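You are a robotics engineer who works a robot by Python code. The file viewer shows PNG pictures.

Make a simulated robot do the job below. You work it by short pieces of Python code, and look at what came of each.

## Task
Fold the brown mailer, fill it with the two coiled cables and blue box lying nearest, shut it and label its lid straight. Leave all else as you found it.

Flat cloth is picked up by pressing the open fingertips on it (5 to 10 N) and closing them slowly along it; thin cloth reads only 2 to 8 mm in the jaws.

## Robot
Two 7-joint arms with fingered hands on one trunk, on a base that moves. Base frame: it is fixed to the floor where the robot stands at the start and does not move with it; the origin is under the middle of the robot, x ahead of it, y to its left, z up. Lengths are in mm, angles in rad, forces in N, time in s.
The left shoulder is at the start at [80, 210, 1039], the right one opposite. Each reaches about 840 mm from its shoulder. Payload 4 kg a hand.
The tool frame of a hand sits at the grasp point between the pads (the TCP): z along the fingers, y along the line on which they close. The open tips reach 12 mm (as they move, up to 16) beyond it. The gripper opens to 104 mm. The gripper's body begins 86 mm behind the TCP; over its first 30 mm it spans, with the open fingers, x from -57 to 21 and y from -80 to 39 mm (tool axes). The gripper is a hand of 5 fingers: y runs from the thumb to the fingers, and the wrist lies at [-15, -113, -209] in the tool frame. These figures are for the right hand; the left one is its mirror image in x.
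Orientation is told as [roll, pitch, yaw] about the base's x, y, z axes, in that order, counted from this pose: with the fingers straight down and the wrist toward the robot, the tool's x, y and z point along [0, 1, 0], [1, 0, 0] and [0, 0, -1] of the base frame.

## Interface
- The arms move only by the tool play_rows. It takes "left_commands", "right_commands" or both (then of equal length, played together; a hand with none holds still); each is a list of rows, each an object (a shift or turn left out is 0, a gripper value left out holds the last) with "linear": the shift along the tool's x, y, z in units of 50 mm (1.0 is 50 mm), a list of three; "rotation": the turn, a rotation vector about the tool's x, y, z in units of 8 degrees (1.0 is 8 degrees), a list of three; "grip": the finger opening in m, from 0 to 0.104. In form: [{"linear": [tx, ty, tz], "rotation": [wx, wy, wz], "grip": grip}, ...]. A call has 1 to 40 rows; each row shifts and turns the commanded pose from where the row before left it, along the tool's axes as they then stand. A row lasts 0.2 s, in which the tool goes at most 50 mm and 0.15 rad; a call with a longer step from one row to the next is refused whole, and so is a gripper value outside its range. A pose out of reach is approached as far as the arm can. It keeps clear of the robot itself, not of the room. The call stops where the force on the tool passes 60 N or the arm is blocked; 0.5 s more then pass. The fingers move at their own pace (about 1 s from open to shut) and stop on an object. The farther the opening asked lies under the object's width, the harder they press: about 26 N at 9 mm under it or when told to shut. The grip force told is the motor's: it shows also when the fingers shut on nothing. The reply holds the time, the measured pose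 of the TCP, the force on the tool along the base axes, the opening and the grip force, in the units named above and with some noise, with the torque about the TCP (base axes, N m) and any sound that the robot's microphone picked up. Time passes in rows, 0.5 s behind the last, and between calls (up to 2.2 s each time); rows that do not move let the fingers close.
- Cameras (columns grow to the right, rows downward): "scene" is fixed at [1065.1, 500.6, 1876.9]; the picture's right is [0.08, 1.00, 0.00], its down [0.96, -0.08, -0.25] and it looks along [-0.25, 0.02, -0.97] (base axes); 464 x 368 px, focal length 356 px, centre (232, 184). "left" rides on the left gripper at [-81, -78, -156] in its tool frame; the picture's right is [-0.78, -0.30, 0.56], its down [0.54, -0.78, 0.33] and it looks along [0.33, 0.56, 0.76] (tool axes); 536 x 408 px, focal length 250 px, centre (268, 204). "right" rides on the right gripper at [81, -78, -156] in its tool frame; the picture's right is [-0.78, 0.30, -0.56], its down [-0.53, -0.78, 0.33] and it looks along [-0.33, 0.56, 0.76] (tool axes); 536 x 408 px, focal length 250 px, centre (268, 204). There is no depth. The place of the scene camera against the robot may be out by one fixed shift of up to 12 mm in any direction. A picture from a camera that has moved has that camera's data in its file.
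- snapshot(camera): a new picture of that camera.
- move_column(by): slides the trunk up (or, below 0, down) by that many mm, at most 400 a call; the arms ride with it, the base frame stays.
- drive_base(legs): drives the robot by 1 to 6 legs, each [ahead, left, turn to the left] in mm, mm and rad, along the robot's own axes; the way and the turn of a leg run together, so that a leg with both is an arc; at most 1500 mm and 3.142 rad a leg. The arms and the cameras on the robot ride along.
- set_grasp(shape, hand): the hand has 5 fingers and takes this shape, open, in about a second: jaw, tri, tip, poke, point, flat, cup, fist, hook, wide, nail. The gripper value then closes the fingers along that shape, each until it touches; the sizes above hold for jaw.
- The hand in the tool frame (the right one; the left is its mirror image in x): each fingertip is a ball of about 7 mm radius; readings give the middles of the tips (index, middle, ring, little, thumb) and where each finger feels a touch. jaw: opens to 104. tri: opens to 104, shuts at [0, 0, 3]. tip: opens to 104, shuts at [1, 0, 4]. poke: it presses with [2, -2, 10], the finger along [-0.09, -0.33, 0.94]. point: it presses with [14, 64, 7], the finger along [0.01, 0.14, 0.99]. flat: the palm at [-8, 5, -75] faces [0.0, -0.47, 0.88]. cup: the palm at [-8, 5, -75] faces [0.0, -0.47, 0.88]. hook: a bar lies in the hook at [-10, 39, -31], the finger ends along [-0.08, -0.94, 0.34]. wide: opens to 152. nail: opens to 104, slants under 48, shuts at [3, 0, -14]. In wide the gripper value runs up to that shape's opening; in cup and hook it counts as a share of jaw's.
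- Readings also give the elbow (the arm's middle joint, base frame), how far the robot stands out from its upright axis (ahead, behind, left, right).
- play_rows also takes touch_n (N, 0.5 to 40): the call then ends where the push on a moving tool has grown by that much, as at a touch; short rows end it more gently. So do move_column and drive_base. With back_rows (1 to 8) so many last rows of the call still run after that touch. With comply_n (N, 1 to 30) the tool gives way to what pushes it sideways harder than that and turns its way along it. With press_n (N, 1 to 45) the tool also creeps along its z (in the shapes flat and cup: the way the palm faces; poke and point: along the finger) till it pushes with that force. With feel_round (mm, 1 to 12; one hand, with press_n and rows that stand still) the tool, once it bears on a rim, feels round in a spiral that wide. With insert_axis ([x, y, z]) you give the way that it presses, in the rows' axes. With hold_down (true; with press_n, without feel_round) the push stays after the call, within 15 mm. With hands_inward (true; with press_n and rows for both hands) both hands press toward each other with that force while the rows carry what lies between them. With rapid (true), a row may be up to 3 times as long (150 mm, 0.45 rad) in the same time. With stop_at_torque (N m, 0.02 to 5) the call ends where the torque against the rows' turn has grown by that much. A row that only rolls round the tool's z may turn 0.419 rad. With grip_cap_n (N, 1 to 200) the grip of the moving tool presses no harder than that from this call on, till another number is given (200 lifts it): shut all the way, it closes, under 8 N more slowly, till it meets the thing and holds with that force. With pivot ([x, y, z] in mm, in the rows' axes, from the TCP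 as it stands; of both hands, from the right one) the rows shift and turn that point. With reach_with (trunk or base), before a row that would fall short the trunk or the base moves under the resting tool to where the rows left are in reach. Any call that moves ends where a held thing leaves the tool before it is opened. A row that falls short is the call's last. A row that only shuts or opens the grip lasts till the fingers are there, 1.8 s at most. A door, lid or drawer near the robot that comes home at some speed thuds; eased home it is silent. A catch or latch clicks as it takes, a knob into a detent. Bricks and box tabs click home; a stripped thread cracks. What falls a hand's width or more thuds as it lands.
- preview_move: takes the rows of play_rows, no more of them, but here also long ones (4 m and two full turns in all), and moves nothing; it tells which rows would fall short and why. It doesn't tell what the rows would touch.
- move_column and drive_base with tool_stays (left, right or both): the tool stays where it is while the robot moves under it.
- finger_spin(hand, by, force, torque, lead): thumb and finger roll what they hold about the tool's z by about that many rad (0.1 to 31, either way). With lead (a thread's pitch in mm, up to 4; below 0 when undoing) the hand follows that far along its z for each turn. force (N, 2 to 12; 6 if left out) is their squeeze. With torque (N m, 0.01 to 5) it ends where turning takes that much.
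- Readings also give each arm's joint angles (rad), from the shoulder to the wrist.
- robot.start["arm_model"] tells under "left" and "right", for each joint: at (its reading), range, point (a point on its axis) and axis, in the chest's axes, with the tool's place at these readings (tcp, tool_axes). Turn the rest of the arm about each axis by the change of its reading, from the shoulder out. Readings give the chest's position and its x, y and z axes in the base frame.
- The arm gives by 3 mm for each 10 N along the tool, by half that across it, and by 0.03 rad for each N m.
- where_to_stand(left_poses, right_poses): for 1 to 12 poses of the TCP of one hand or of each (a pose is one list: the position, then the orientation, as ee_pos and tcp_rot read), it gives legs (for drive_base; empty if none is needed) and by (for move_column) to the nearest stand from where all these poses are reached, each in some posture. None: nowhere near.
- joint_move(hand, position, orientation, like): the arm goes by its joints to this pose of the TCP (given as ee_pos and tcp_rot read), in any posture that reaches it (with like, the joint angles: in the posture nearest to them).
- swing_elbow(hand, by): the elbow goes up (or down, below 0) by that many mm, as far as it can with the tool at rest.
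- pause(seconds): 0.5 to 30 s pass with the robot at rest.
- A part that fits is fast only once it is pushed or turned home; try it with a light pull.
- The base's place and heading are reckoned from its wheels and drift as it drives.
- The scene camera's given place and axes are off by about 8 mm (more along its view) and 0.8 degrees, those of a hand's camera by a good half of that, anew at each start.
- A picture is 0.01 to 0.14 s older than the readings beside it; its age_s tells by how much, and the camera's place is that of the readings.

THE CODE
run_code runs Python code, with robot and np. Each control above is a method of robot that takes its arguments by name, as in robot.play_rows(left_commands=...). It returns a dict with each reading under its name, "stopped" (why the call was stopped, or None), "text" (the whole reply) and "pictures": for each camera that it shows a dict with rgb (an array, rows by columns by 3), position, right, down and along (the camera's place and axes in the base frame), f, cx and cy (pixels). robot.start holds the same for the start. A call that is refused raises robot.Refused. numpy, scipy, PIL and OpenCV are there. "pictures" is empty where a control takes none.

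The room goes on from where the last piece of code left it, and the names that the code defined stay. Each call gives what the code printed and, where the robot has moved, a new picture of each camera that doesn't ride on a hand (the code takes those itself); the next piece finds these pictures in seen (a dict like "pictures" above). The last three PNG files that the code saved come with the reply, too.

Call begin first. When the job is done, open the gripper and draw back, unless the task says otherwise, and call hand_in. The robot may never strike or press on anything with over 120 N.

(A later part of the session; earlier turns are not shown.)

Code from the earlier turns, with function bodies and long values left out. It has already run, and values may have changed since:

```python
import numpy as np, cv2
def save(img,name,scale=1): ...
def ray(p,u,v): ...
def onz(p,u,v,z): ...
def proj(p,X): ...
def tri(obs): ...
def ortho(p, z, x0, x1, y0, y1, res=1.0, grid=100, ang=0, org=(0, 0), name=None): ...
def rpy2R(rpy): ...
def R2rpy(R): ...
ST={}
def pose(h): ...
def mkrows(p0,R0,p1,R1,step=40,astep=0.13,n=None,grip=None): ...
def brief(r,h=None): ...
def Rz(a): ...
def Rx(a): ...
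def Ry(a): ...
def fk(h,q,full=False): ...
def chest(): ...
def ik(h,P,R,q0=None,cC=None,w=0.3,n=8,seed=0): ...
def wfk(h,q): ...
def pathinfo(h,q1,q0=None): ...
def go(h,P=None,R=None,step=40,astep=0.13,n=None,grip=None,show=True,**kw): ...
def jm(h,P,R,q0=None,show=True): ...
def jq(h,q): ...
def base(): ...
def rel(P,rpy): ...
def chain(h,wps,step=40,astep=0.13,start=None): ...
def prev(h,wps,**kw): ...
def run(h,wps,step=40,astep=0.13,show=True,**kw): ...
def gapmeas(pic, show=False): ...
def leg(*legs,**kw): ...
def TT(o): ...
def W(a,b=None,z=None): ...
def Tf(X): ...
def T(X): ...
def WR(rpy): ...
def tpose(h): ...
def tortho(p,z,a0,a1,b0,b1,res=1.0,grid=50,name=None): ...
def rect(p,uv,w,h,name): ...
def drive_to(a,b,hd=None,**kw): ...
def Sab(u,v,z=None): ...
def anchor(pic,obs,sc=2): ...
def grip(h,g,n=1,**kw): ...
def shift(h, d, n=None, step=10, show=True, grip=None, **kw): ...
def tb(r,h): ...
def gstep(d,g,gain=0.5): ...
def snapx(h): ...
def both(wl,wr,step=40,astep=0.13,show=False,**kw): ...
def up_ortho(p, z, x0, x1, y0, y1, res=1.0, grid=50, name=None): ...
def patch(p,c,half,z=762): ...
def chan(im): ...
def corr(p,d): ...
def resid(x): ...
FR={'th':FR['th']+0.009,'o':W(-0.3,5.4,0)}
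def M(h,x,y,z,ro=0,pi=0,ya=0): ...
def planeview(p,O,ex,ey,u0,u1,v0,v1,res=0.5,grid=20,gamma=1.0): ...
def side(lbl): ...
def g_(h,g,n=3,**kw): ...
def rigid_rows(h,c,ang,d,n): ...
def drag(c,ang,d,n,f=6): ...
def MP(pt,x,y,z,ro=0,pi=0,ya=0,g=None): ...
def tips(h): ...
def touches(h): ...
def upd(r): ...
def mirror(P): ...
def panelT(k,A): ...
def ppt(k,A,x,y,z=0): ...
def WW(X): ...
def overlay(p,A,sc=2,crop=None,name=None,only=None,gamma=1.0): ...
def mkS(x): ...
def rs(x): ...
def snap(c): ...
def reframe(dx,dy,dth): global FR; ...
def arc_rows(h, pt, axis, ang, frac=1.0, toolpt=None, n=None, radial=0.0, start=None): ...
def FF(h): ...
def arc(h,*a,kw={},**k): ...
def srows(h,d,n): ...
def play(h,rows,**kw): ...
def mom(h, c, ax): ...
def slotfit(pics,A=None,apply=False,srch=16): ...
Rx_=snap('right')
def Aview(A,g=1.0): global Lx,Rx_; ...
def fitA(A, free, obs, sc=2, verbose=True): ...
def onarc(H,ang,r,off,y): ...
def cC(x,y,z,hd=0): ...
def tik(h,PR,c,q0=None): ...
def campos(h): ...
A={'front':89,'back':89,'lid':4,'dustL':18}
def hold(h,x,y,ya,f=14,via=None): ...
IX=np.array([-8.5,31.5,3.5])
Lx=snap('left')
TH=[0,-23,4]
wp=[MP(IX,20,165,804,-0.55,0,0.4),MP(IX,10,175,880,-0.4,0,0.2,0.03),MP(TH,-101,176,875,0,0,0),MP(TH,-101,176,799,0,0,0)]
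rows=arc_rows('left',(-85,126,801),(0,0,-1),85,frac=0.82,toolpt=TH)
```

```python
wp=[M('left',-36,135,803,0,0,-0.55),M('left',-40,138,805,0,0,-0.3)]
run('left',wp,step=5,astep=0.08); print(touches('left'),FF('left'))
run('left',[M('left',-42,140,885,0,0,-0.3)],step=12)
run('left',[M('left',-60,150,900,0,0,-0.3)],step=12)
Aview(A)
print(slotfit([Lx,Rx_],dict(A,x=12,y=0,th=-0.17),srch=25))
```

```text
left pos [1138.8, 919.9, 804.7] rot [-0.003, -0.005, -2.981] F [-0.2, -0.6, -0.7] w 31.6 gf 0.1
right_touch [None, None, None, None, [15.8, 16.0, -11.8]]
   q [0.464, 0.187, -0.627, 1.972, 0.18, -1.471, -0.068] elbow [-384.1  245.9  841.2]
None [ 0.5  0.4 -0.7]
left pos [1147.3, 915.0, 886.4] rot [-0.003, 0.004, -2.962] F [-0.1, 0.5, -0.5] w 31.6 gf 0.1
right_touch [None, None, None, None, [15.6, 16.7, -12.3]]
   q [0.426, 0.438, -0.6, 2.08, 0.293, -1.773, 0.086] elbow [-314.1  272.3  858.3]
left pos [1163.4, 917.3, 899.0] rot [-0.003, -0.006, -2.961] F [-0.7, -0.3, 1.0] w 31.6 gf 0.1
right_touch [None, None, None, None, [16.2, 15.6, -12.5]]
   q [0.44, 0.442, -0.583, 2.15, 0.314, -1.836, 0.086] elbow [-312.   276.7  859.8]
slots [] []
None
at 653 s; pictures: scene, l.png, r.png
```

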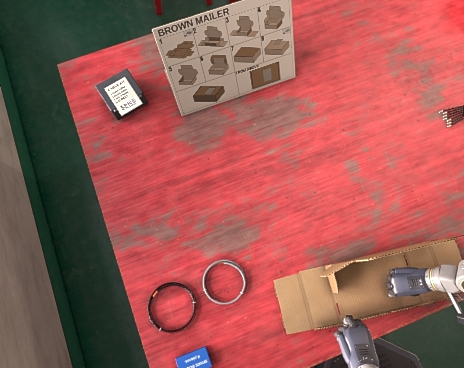

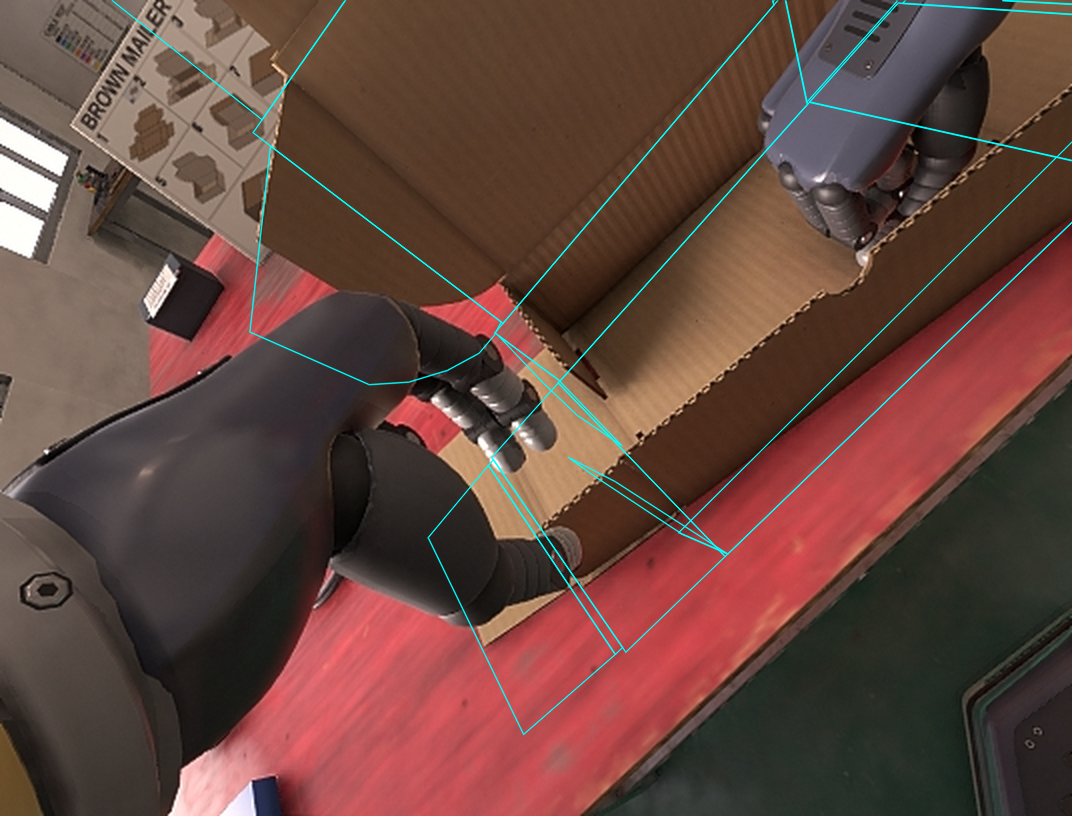

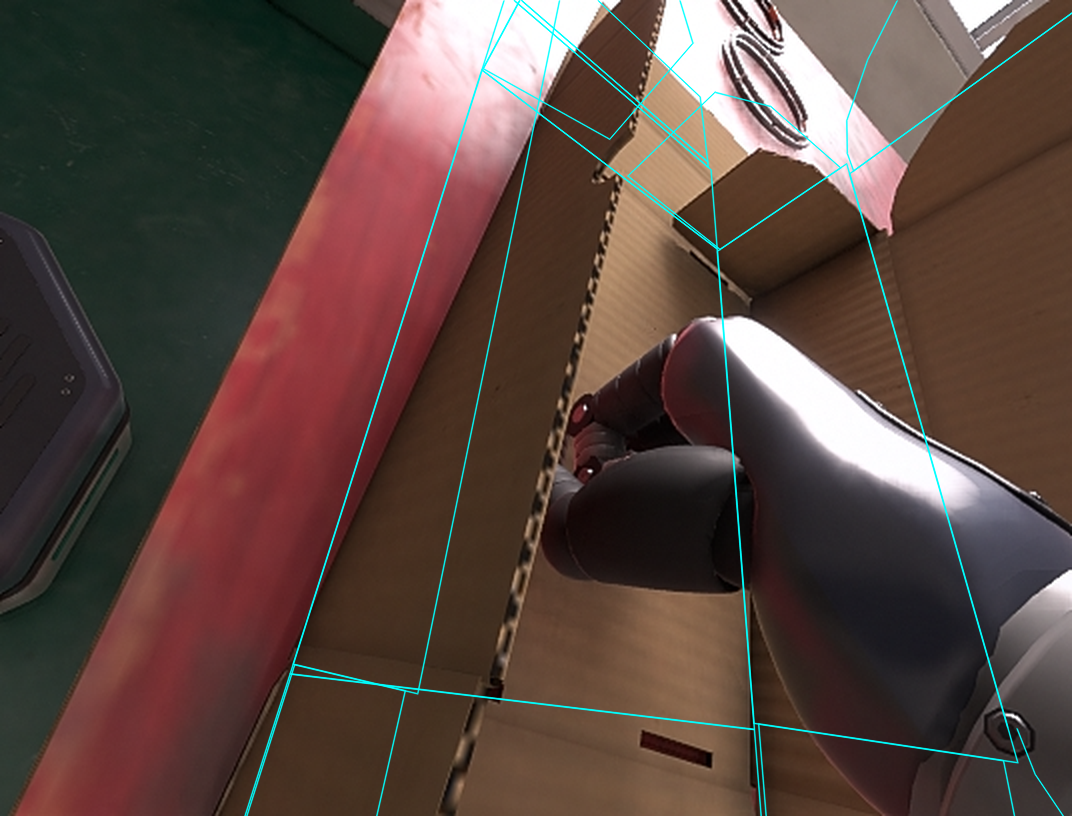

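```python
A['earFL']=0
obs=[(Rx_,'base',(44.6,-121.5),(676,749)),(Rx_,'front',(-164,-126),(492,684)),(Rx_,'base',(85,126),(752,300)),(Rx_,'back',(163,126),(885,230)),
(Lx,'base',(85,126),(567,332)),(Lx,'back',(163,126),(503,280)),(Lx,'front',(-164,126),(642,434)),(Lx,'base',(-85,-100,-85,100),(800,421)),(Lx,'base',(-85,-100,-85,100),(1000,282)),(Rx_,'base',(-85,-100,-85,100),(400,410))]
B=fitA(dict(A,x=10,y=0,th=-0.17),['x','y','th','front','back'],obs)
print(slotfit([Lx,Rx_],B))
overlay(Lx,B,2,None,'l.png');overlay(Rx_,B,2,None,'r.png');
```

```text
{'x': 14.2, 'y': -11.1, 'th': -0.15, 'front': 98.9, 'back': 90.8} res [ -1.9   2.9  -0.4   3.4   0.6   2.7   1.1  -0.8  -3.6   1.5  -1.8   1.5
 -13.9  11.6   0.8  -1.7   1.3]
slots [] []
None
at 653 s; pictures: l.png, r.png
```

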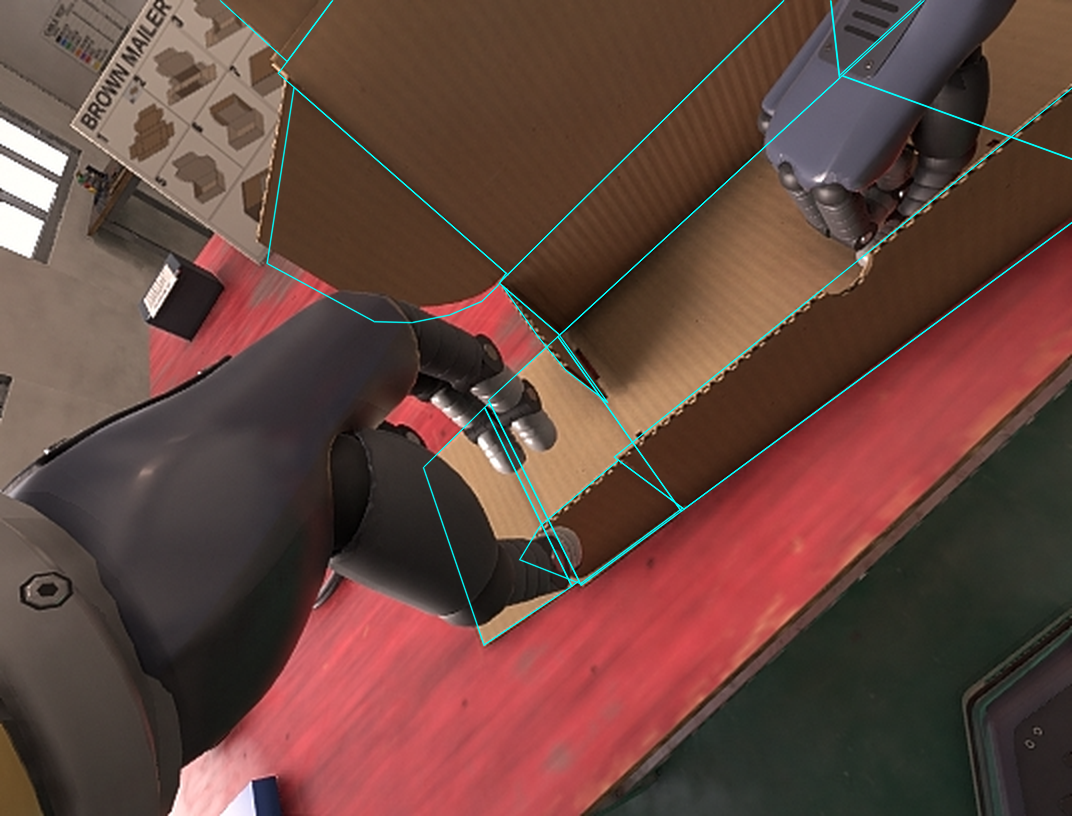

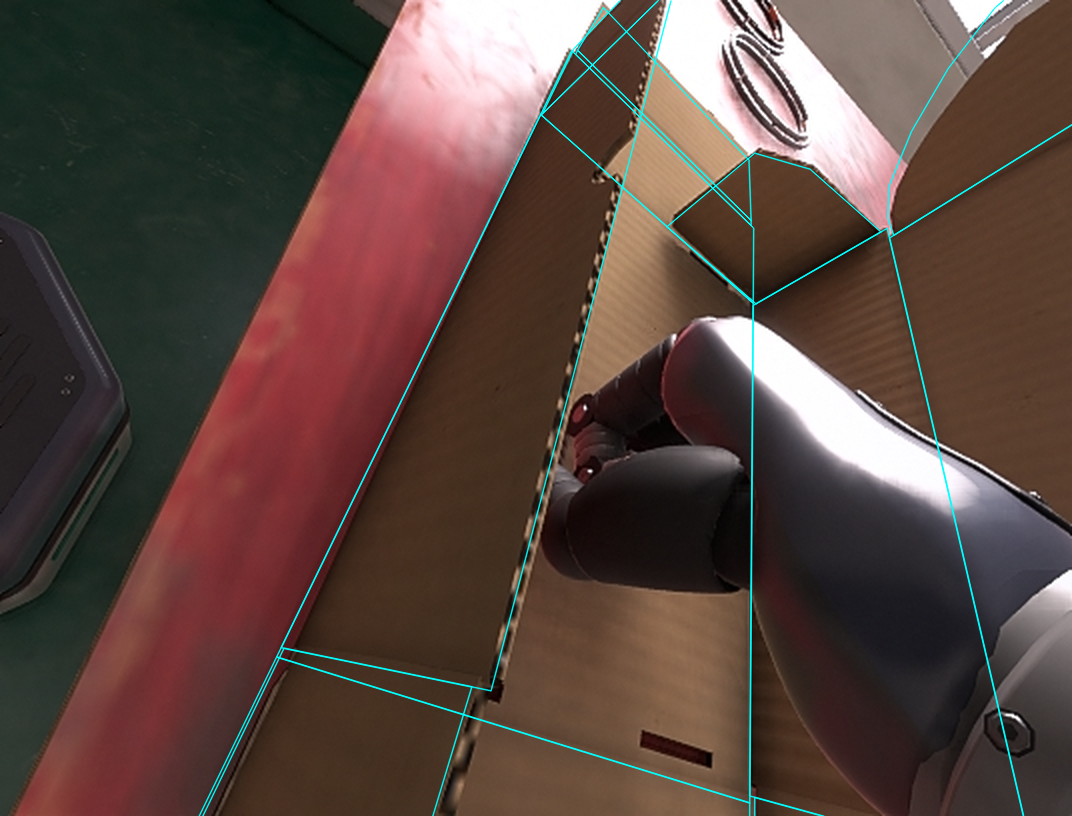

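```python
TOPF=(-164,-100,-164,100)
obs=[(Rx_,'base',(44.6,-121.5),(676,749)),(Rx_,'front',(-164,-126),(494,686)),(Rx_,'base',(85,126),(752,300)),(Rx_,'back',(163,126),(885,230)),
(Lx,'base',(85,126),(567,332)),(Lx,'back',(163,126),(503,280)),(Lx,'front',TOPF,(750,353)),(Lx,'front',TOPF,(1000,148)),(Rx_,'front',TOPF,(570,390)),(Lx,'base',(-85,-100,-85,100),(800,421)),(Lx,'base',(-85,-100,-85,100),(1000,282)),(Rx_,'base',(-85,-100,-85,100),(400,410)),
(Lx,'innL',(-78.5,289),(484,644)),(Lx,'lid',(326,118),(286,74)),(Lx,'dustL',(296,188),(260,241))]
B=fitA(dict(A,x=10,y=0,th=-0.17),['x','y','th','front','back','lid','dustL'],obs)
reframe(B['x'],B['y'],B['th']); A={k:v for k,v in B.items() if k not in('x','y','th')}
print(A, tpose('left'),tpose('right'),T(base()[0]),base()[1]-FR['th'])
overlay(Lx,A,2,None,'l.png');
```

```text
{'x': 14.4, 'y': -11.0, 'th': -0.152, 'front': 99.0, 'back': 90.6, 'lid': 5.6, 'dustL': 0.7} res [-2.   2.7 -1.1  0.8  0.9  2.9  1.5 -0.4 -3.7  1.3 -2.   1.2 -2.3 -0.6
 -0.   0.6 -1.8  1.2 -0.4  0.  -3.   1.5 -4.3  1.3]
{'front': np.float64(98.97146059991674), 'back': np.float64(90.63565331601623), 'lid': np.float64(5.62028185201476), 'dustL': np.float64(0.7122835523025642), 'earBL': 90, 'earFL': 0} (array([-96.73843116, 145.67214821, 899.        ]), array([-0.003     , -0.006     , -0.14380246])) (array([-19.99939572, -61.28122924, 751.7       ]), array([ 1.00000000e-03, -1.10000000e-02,  1.50319754e+00])) [-509.6  -61.1    0. ] -6.1439877628182025
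at 653 s; pictures: l.png
```

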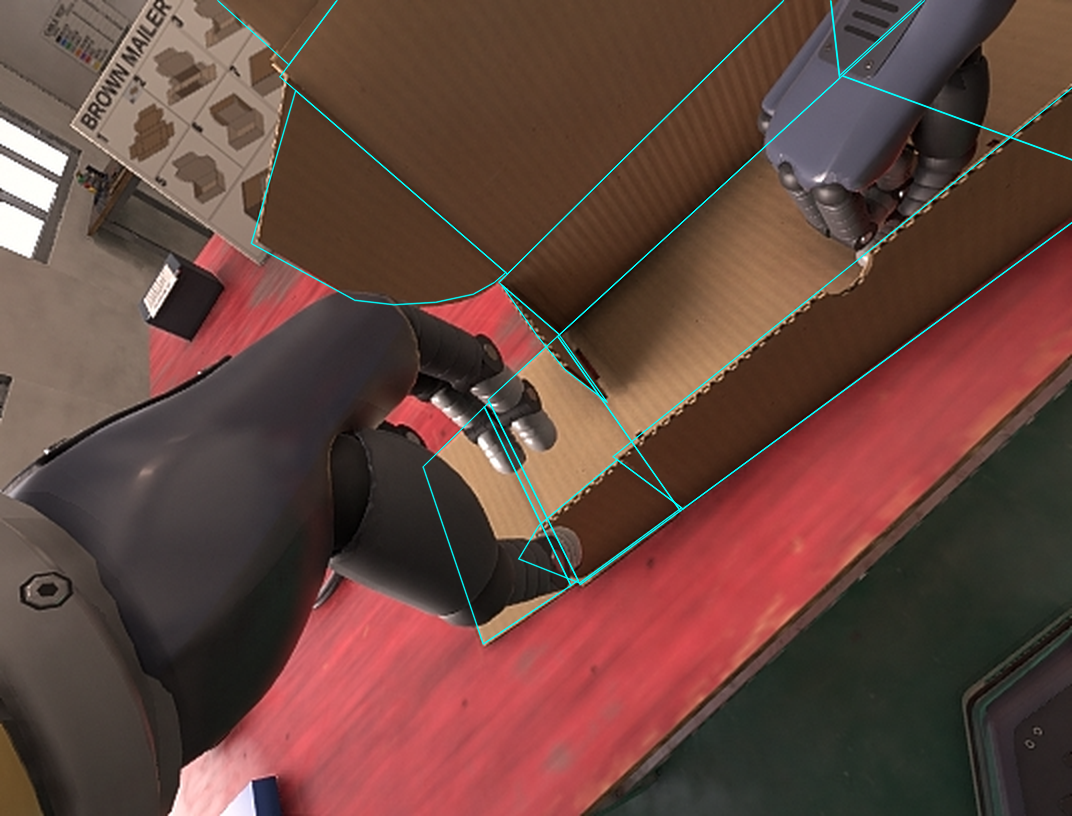

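```python
wp=[M('left',-82,178,880,0,0,0)+(0.03,),M('left',-81,178,812,0,0,0)]
run('left',wp,step=12,touch_n=3)
shift('left',[-5,0,-2],step=3)
r=play('left',[{'grip':0.0}]*4,grip_cap_n=20); print(touches('left'))
A['front']=89
Aview(A)
```

```text
left pos [1158.1, 880.4, 813.2] rot [0.004, -0.003, -2.819] F [-0.4, 0.0, -0.5] w 31.6 gf 0.0
right_touch [None, None, None, None, [14.2, 15.6, -12.1]]
   q [0.522, 0.182, -0.586, 2.009, 0.129, -1.51, -0.017] elbow [-432.   191.2  840.2]
left T [-84.3 179.  810.7] [ 0.004 -0.003 -0.002] F [ 0.1  0.3 -0.6] w 31.6 gf 0.1 touch None
left T [-84.3 179.3 810.3] [ 0.004 -0.003 -0.002] F [0.9 0.7 0. ] w 0.0 gf 20.0 touch [[-8.7, 1.3, 2.9], [6.5, -2.0, 3.9], None, None, [-0.1, -3.5, 3.4]]
    tips [[-79.2, 170.1, 807.1], [-93.0, 178.2, 809.3]] touches [[-83.0, 170.7, 807.4], [-86.2, 185.9, 806.4], None, None, [-87.7, 179.3, 806.9]] other F [ 1.9 -3.4 13.8]
[[-83.0, 170.7, 807.4], [-86.2, 185.9, 806.4], None, None, [-87.7, 179.3, 806.9]]
at 661 s; pictures: scene, l.png, r.png
```

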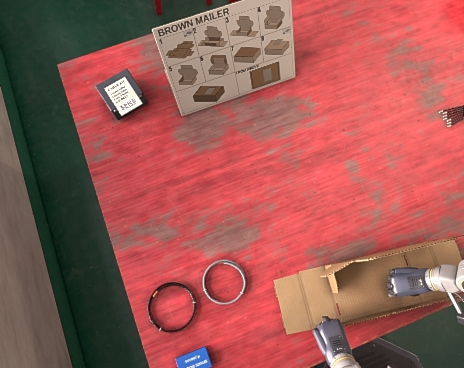

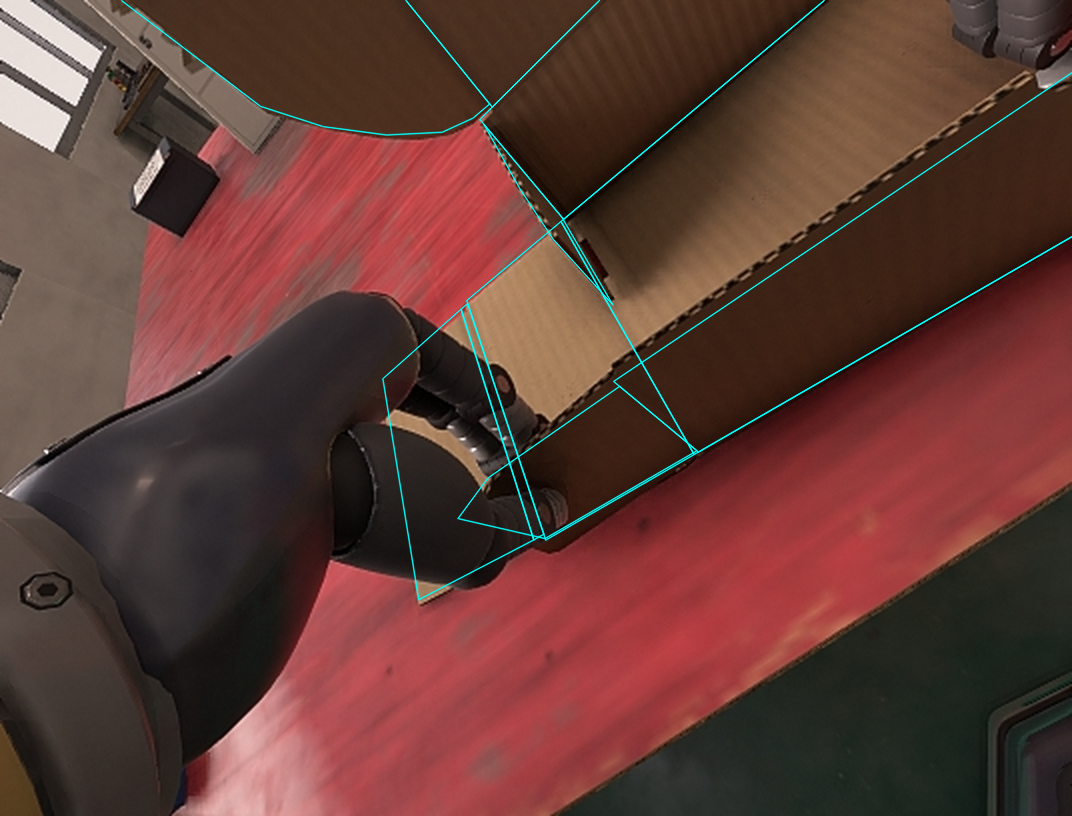

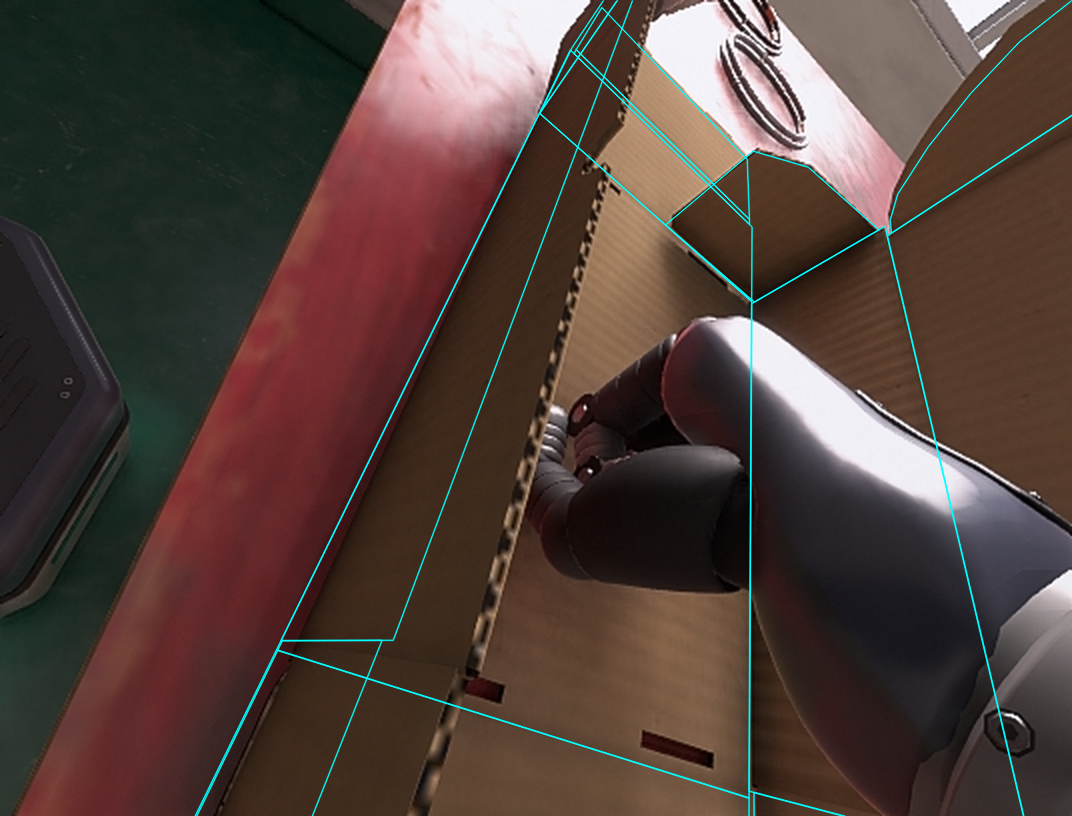

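```python
run('left',[M('left',-85,179,810.5,0,0,-0.3)],astep=0.05); print(touches('left'),FF('left'))
Lx=snap('left'); overlay(Lx,A,2,None,'l0.png')
rows=arc_rows('left',(-86.5,126,801),(0,0,-1),25,frac=1.0)
r=play('left',rows+[{}]*2)
A['earFL']=25;Aview(A)
```

```text
left pos [1163.1, 881.8, 811.3] rot [0.001, -0.001, -3.116] F [-0.8, -3.0, -0.2] w 0.0 gf 19.6
left_touch [[-10.4, 3.1, 3.9], [6.3, -2.9, 3.3], None, None, [-0.1, -4.4, 2.7]]
right_touch [None, None, None, None, [15.0, 16.5, -12.8]]
   q [0.592, 0.208, -0.541, 1.969, 0.379, -1.543, -0.358] elbow [-430.4  199.8  841.3]
[[-85.2, 168.4, 807.4], [-86.1, 186.1, 808.0], None, None, [-89.4, 180.4, 808.6]] [ 1.7  2.6 -0.2]
left T [-62.6 175.  810.7] [ 0.006  0.001 -0.733] F [0.9 5.4 0.5] w 0.0 gf 20.3 touch [[-10.3, 2.6, 3.9], [3.6, -3.5, 5.8], None, None, [-0.9, -3.6, 3.0]]
    tips [[-63.3, 163.7, 807.4], [-70.9, 179.4, 808.0]] touches [[-67.5, 165.6, 806.7], [-62.8, 180.1, 804.9], None, None, [-65.9, 176.8, 807.7]] other F [ 1.3 -3.8 14.4]
at 665 s; pictures: scene, l0.png, l.png, r.png
```

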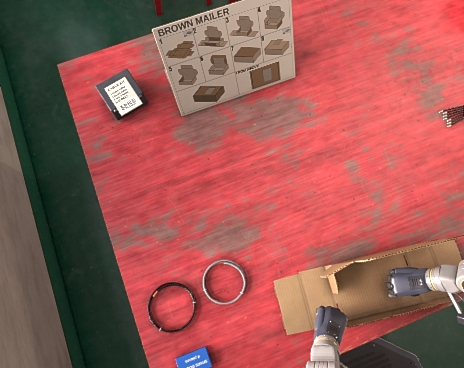

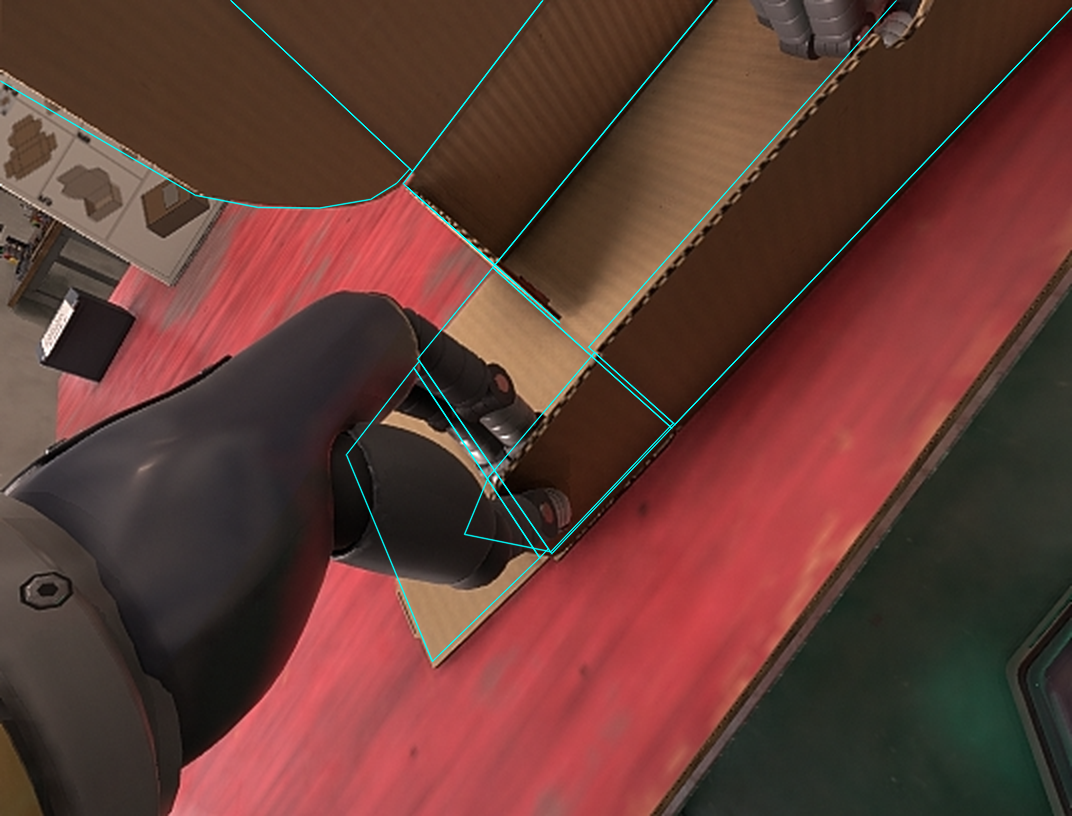

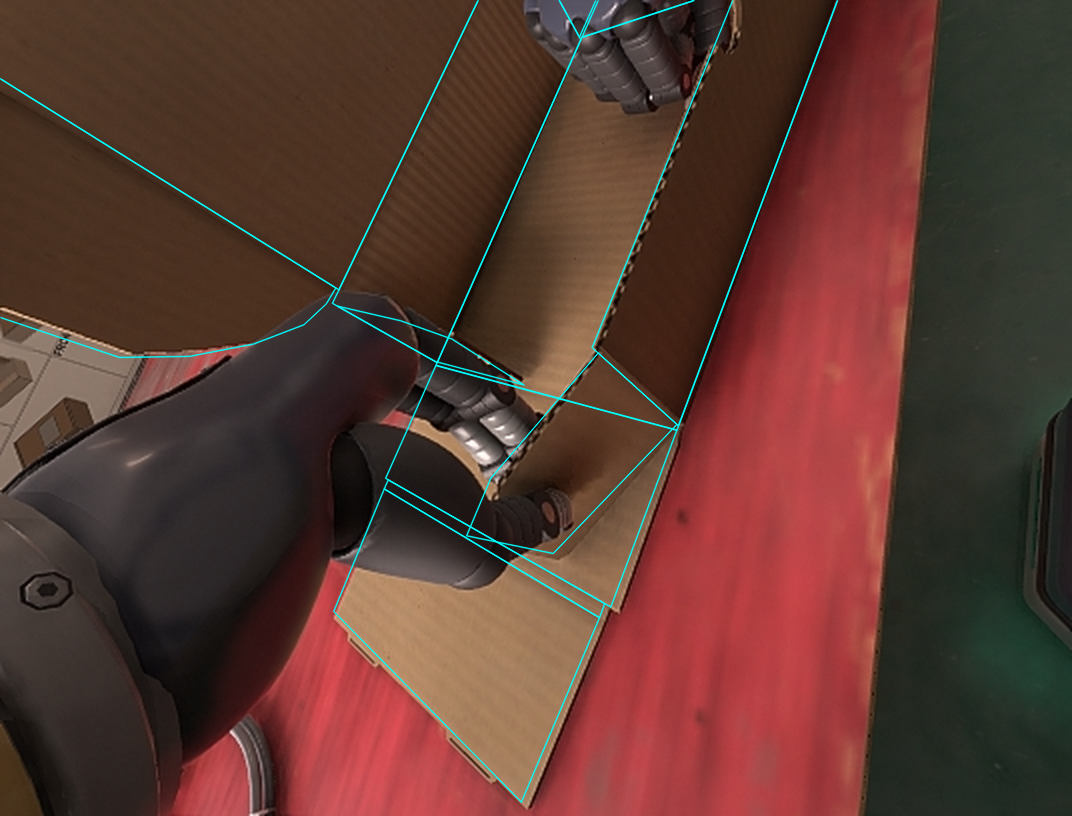

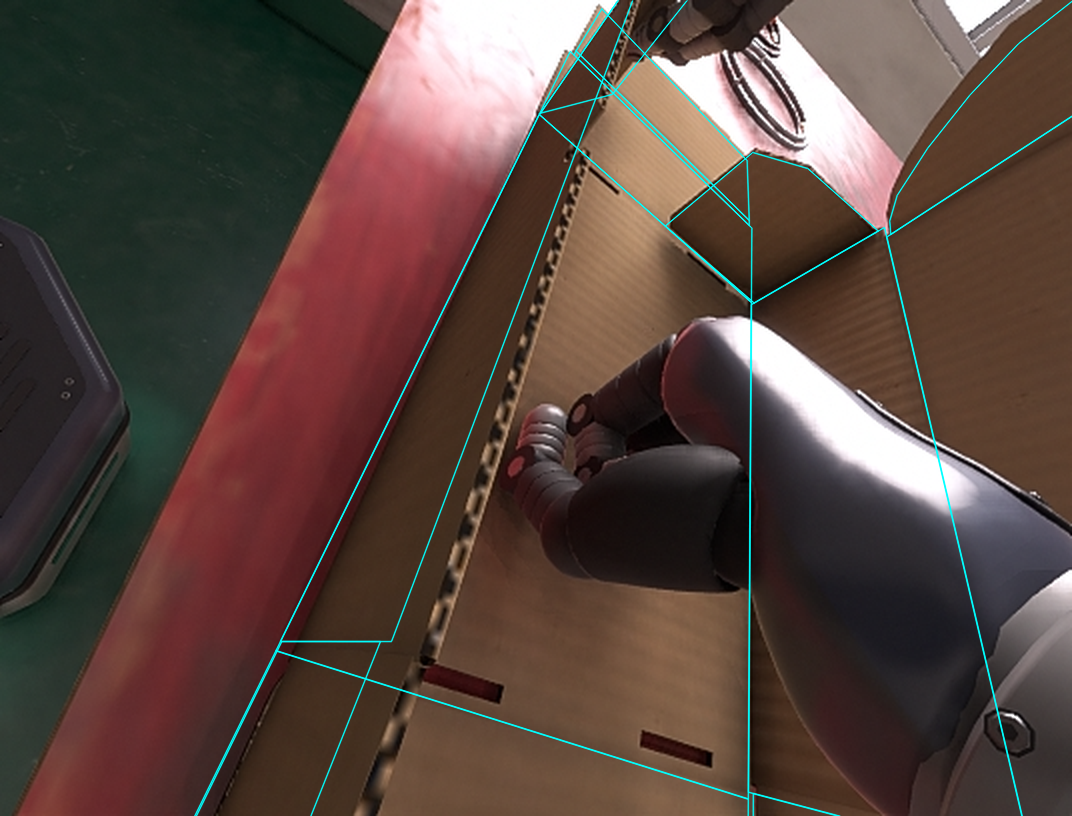

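```python
rows=arc_rows('left',(-86.5,127,801),(0,0,-1),28,frac=0.95,radial=1.0)
r=play('left',rows+[{}]*2)
rows=arc_rows('left',(-86.5,127,801),(0,0,-1),27,frac=0.9)
r=play('left',rows+[{}]*2); print(ST['left_joint angles'])
A['earFL']=80;Aview(A)
```

```text
left T [-42.5 155.  811.4] [-1.000e-03 -3.000e-03 -1.198e+00] F [3.5 1.3 0.5] w 0.0 gf 20.2 touch [[-9.1, 2.7, 4.1], [5.6, -2.0, 4.7], None, None, [0.5, -3.9, 2.2]]
    tips [[-47.5, 146.2, 806.8], [-46.0, 162.5, 808.1]] touches [[-50.0, 149.1, 807.3], [-38.1, 158.9, 806.7], None, None, [-43.5, 158.8, 809.2]] other F [ 0.1 -2.8 12.8]
left T [-33.9 133.7 812.2] [-0.004 -0.004 -1.623] F [2.3 0.9 0.9] w 0.0 gf 19.8 touch [[-9.6, 2.7, 3.7], [4.6, -2.0, 5.6], None, None, [-0.6, -3.4, 3.2]]
    tips [[-42.8, 128.4, 808.7], [-34.0, 142.0, 808.9]] touches [[-43.6, 131.5, 808.5], [-29.2, 135.4, 806.6], None, None, [-34.3, 137.1, 809.0]] other F [ 0.5 -3.1 13.2]
[0.412, 0.777, -0.627, 1.236, 1.117, -1.806, -1.367]
at 670 s; pictures: scene, l.png, r.png
```

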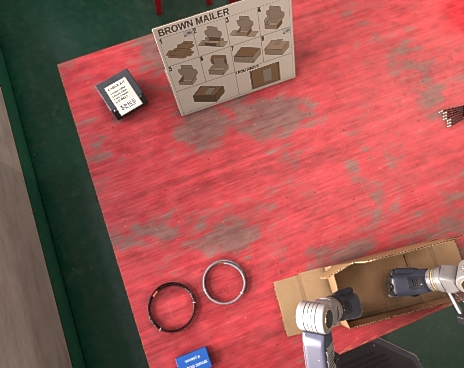

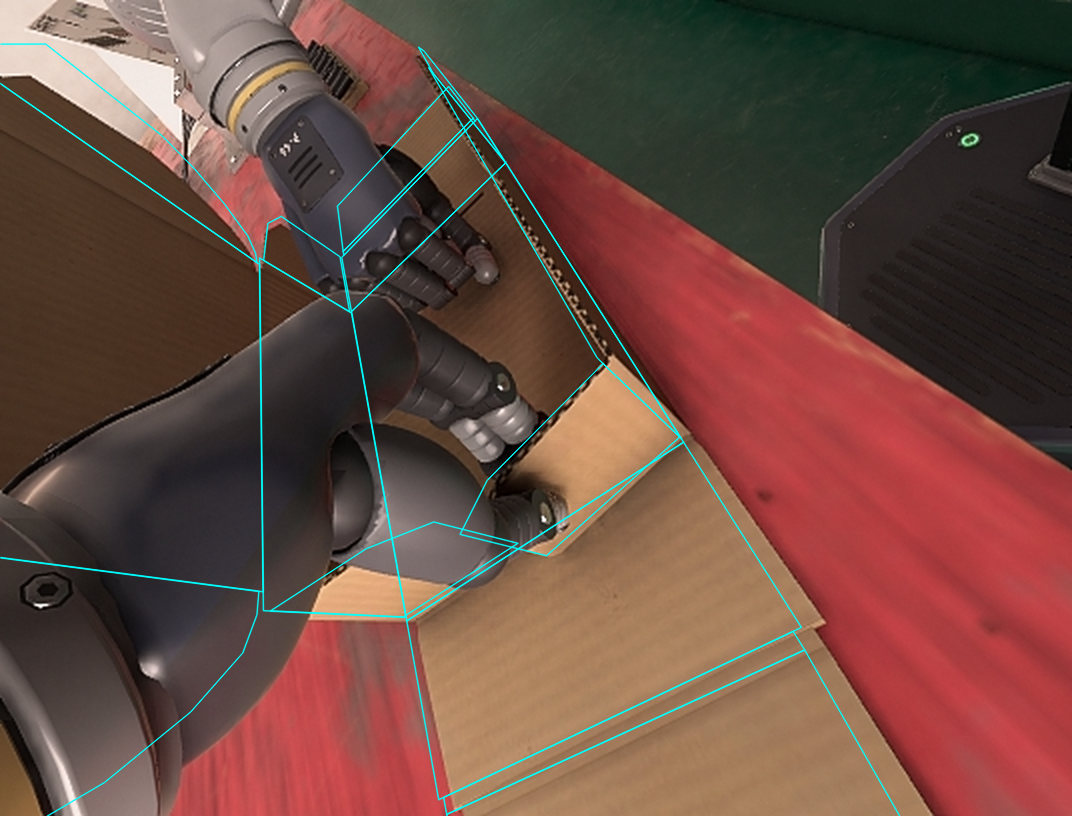

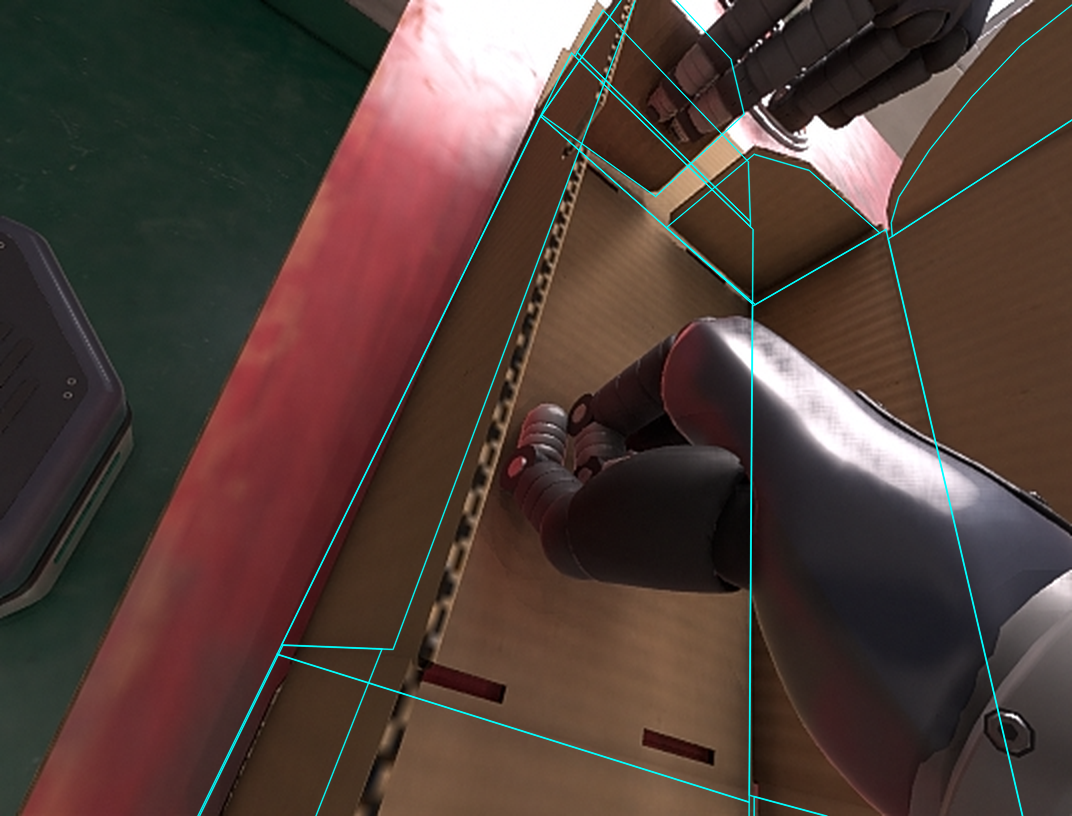

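```python
play('left',[{'grip':0.03}]*2)
run('left',[MP(TH,-86+57*np.sin(1.12),127+57*np.cos(1.12),803,0,0,-1.5)],step=5,show=False)
rows=arc_rows('left',(-86,127,801),(0,0,-1),59.5,frac=0.0,toolpt=TH)
r=play('left',rows+[{}]*2)
A['earFL']=131; Lx=snap('left'); overlay(Lx,A,2,None,'l0.png')
rows=arc_rows('left',(-86,127,801),(0,0,-1),-52,frac=0.0,toolpt=TH,n=10)
r=play('left',rows+[{}]*2)
A['earFL']=90;Aview(A)
```

```text
left T [-34.8 133.6 811.1] [-7.000e-03 -1.000e-03 -1.624e+00] F [-0.1  0.3  0.6] w 31.7 gf 0.1 touch [None, None, None, None, [2.8, -19.1, 3.4]]
    tips [[-45.2, 112.8, 807.4], [-33.8, 158.4, 809.2]] touches [None, None, None, None, [-31.0, 152.5, 807.7]] other F [ 0.3 -4.4 13.6]
left T [-37.4  72.1 805.8] [ 0.     0.    -1.505] F [-0.   1.2  1.4] w 31.6 gf 0.0 touch [None, None, None, None, [-3.7, -19.4, 2.9]]
    tips [[-45.3, 50.3, 802.0], [-39.1, 96.5, 803.1]] touches [None, None, None, None, [-42.4, 91.2, 802.9]] other F [-1.  -1.7 12.9]
left T [-31.3 121.9 805.9] [ 1.000e-03 -2.000e-03 -1.506e+00] F [1.1 0.8 0.2] w 30.5 gf 0.1 touch None
    tips [[-39.2, 100.0, 802.1], [-33.1, 144.6, 802.6]] touches None other F [ 0.7 -2.3 12.8]
at 679 s; pictures: scene, l0.png, l.png, r.png
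```

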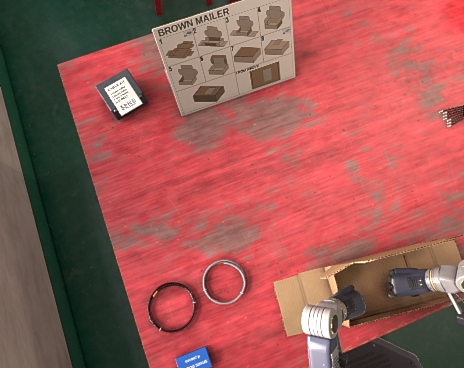

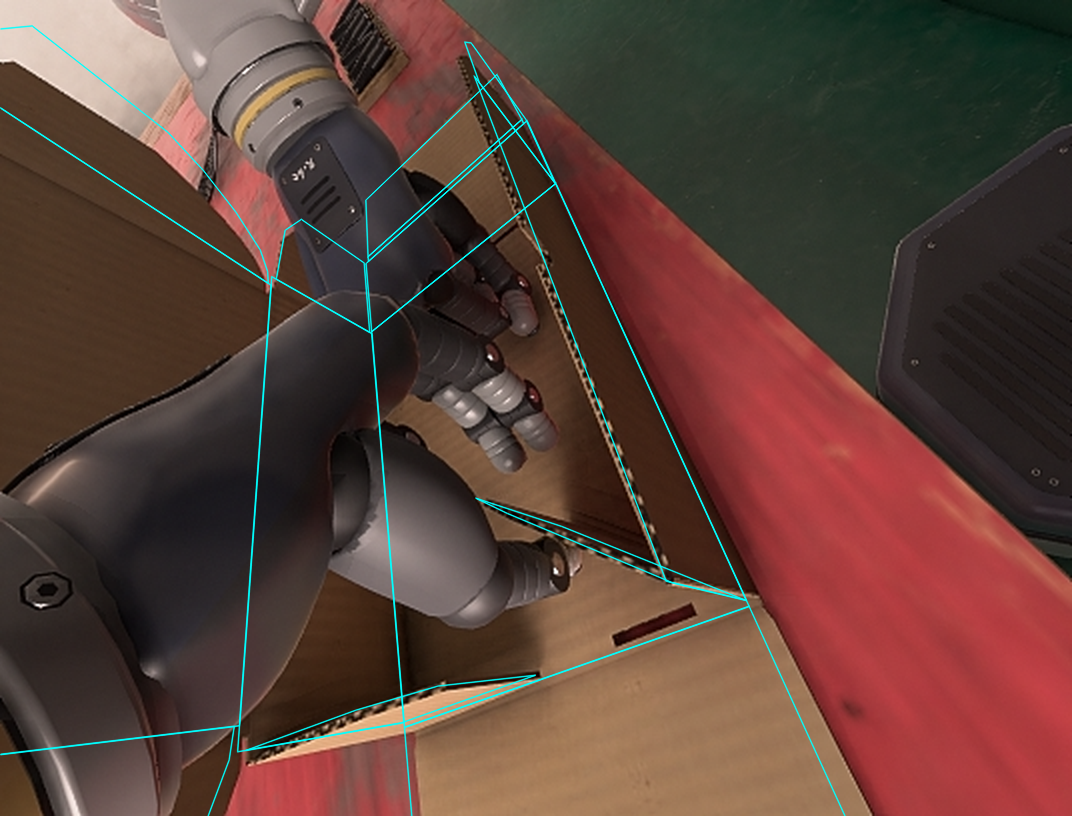

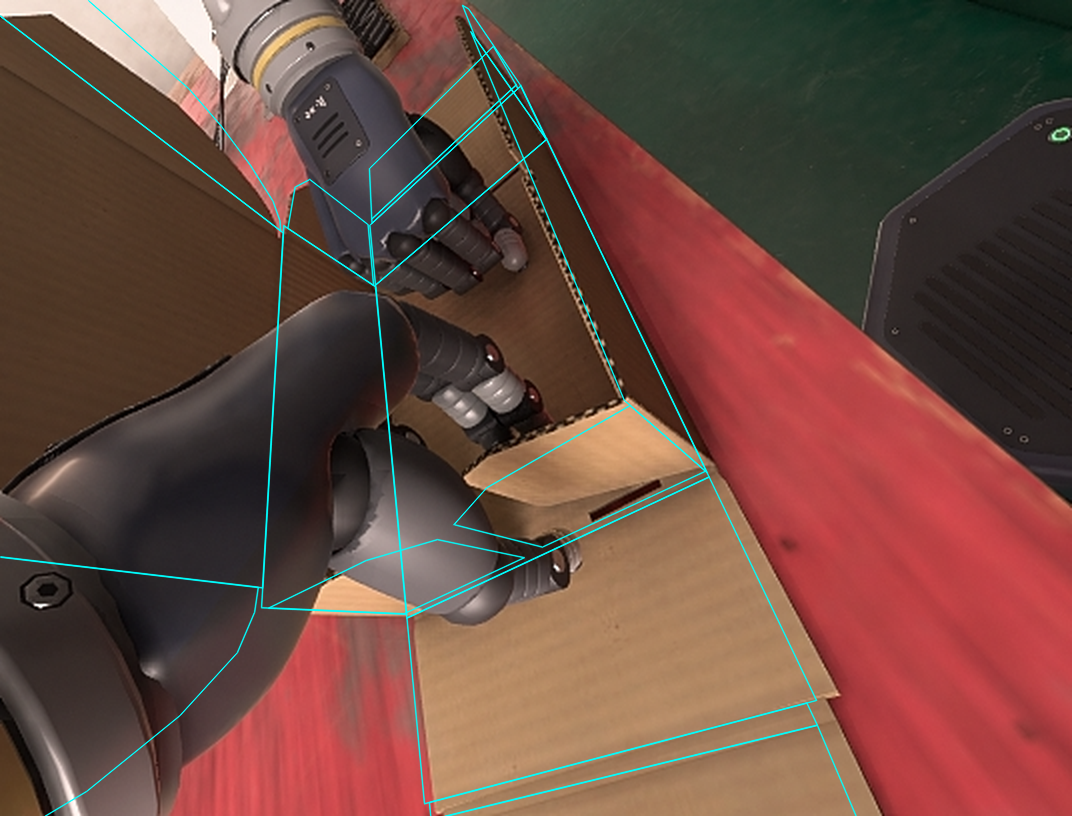

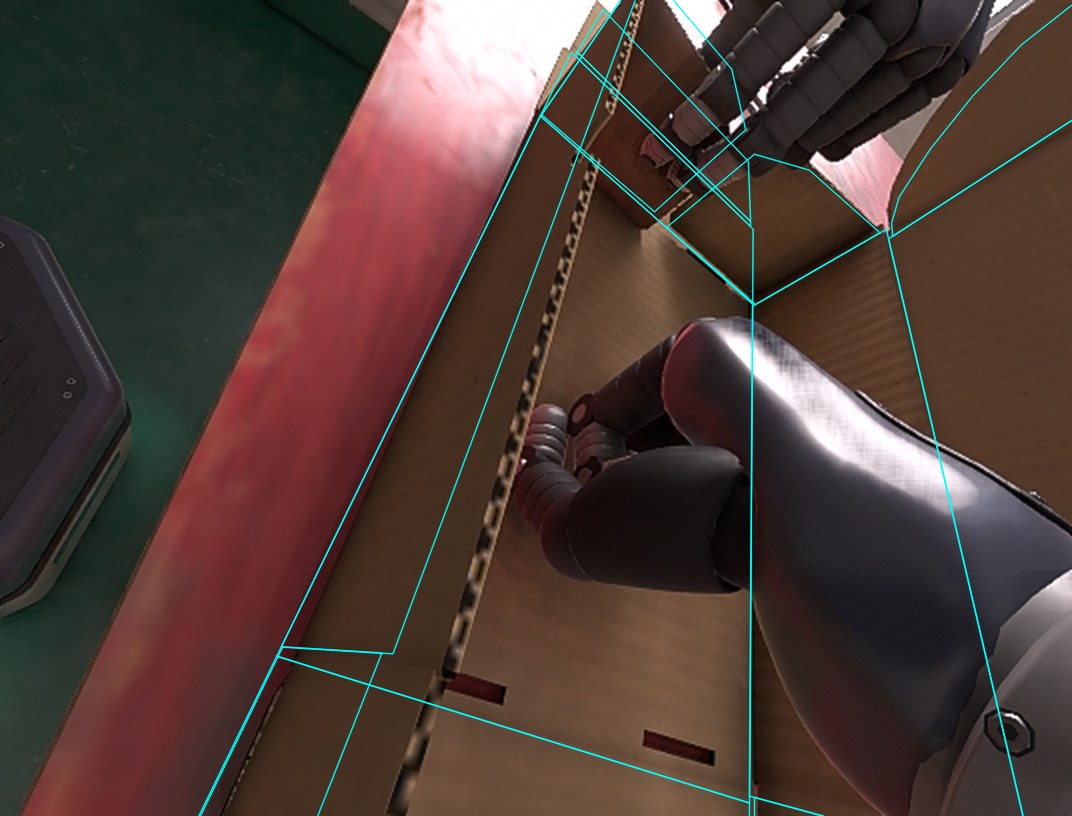

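```python
run('left',[M('left',-31,140.5,806,0,0,-1.55)],step=4); print(touches('left'))
run('left',[M('left',-31,127,806,0,0,-1.55),M('left',-31,127,870,0,0,-1.55),M('left',-40,130,890,0,0,-1.2)],step=12)
Aview(A)
```

```text
left pos [1101.0, 901.4, 808.4] rot [0.001, -0.001, 1.924] F [0.4, 0.6, -0.5] w 30.6 gf 0.1
right_touch [None, None, None, None, [16.3, 17.1, -12.6]]
   q [0.44, 0.75, -0.623, 1.265, 1.093, -1.772, -1.321] elbow [-299.6  271.4  906.6]
None
left pos [1103.7, 914.2, 888.4] rot [0.001, -0.001, 2.266] F [0.7, 0.8, -0.2] w 30.6 gf 0.0
right_touch [None, None, None, None, [16.1, 16.2, -12.4]]
   q [0.45, 0.766, -0.562, 1.557, 1.044, -1.798, -0.834] elbow [-299.8  278.3  909.5]
at 683 s; pictures: scene, l.png, r.png
```

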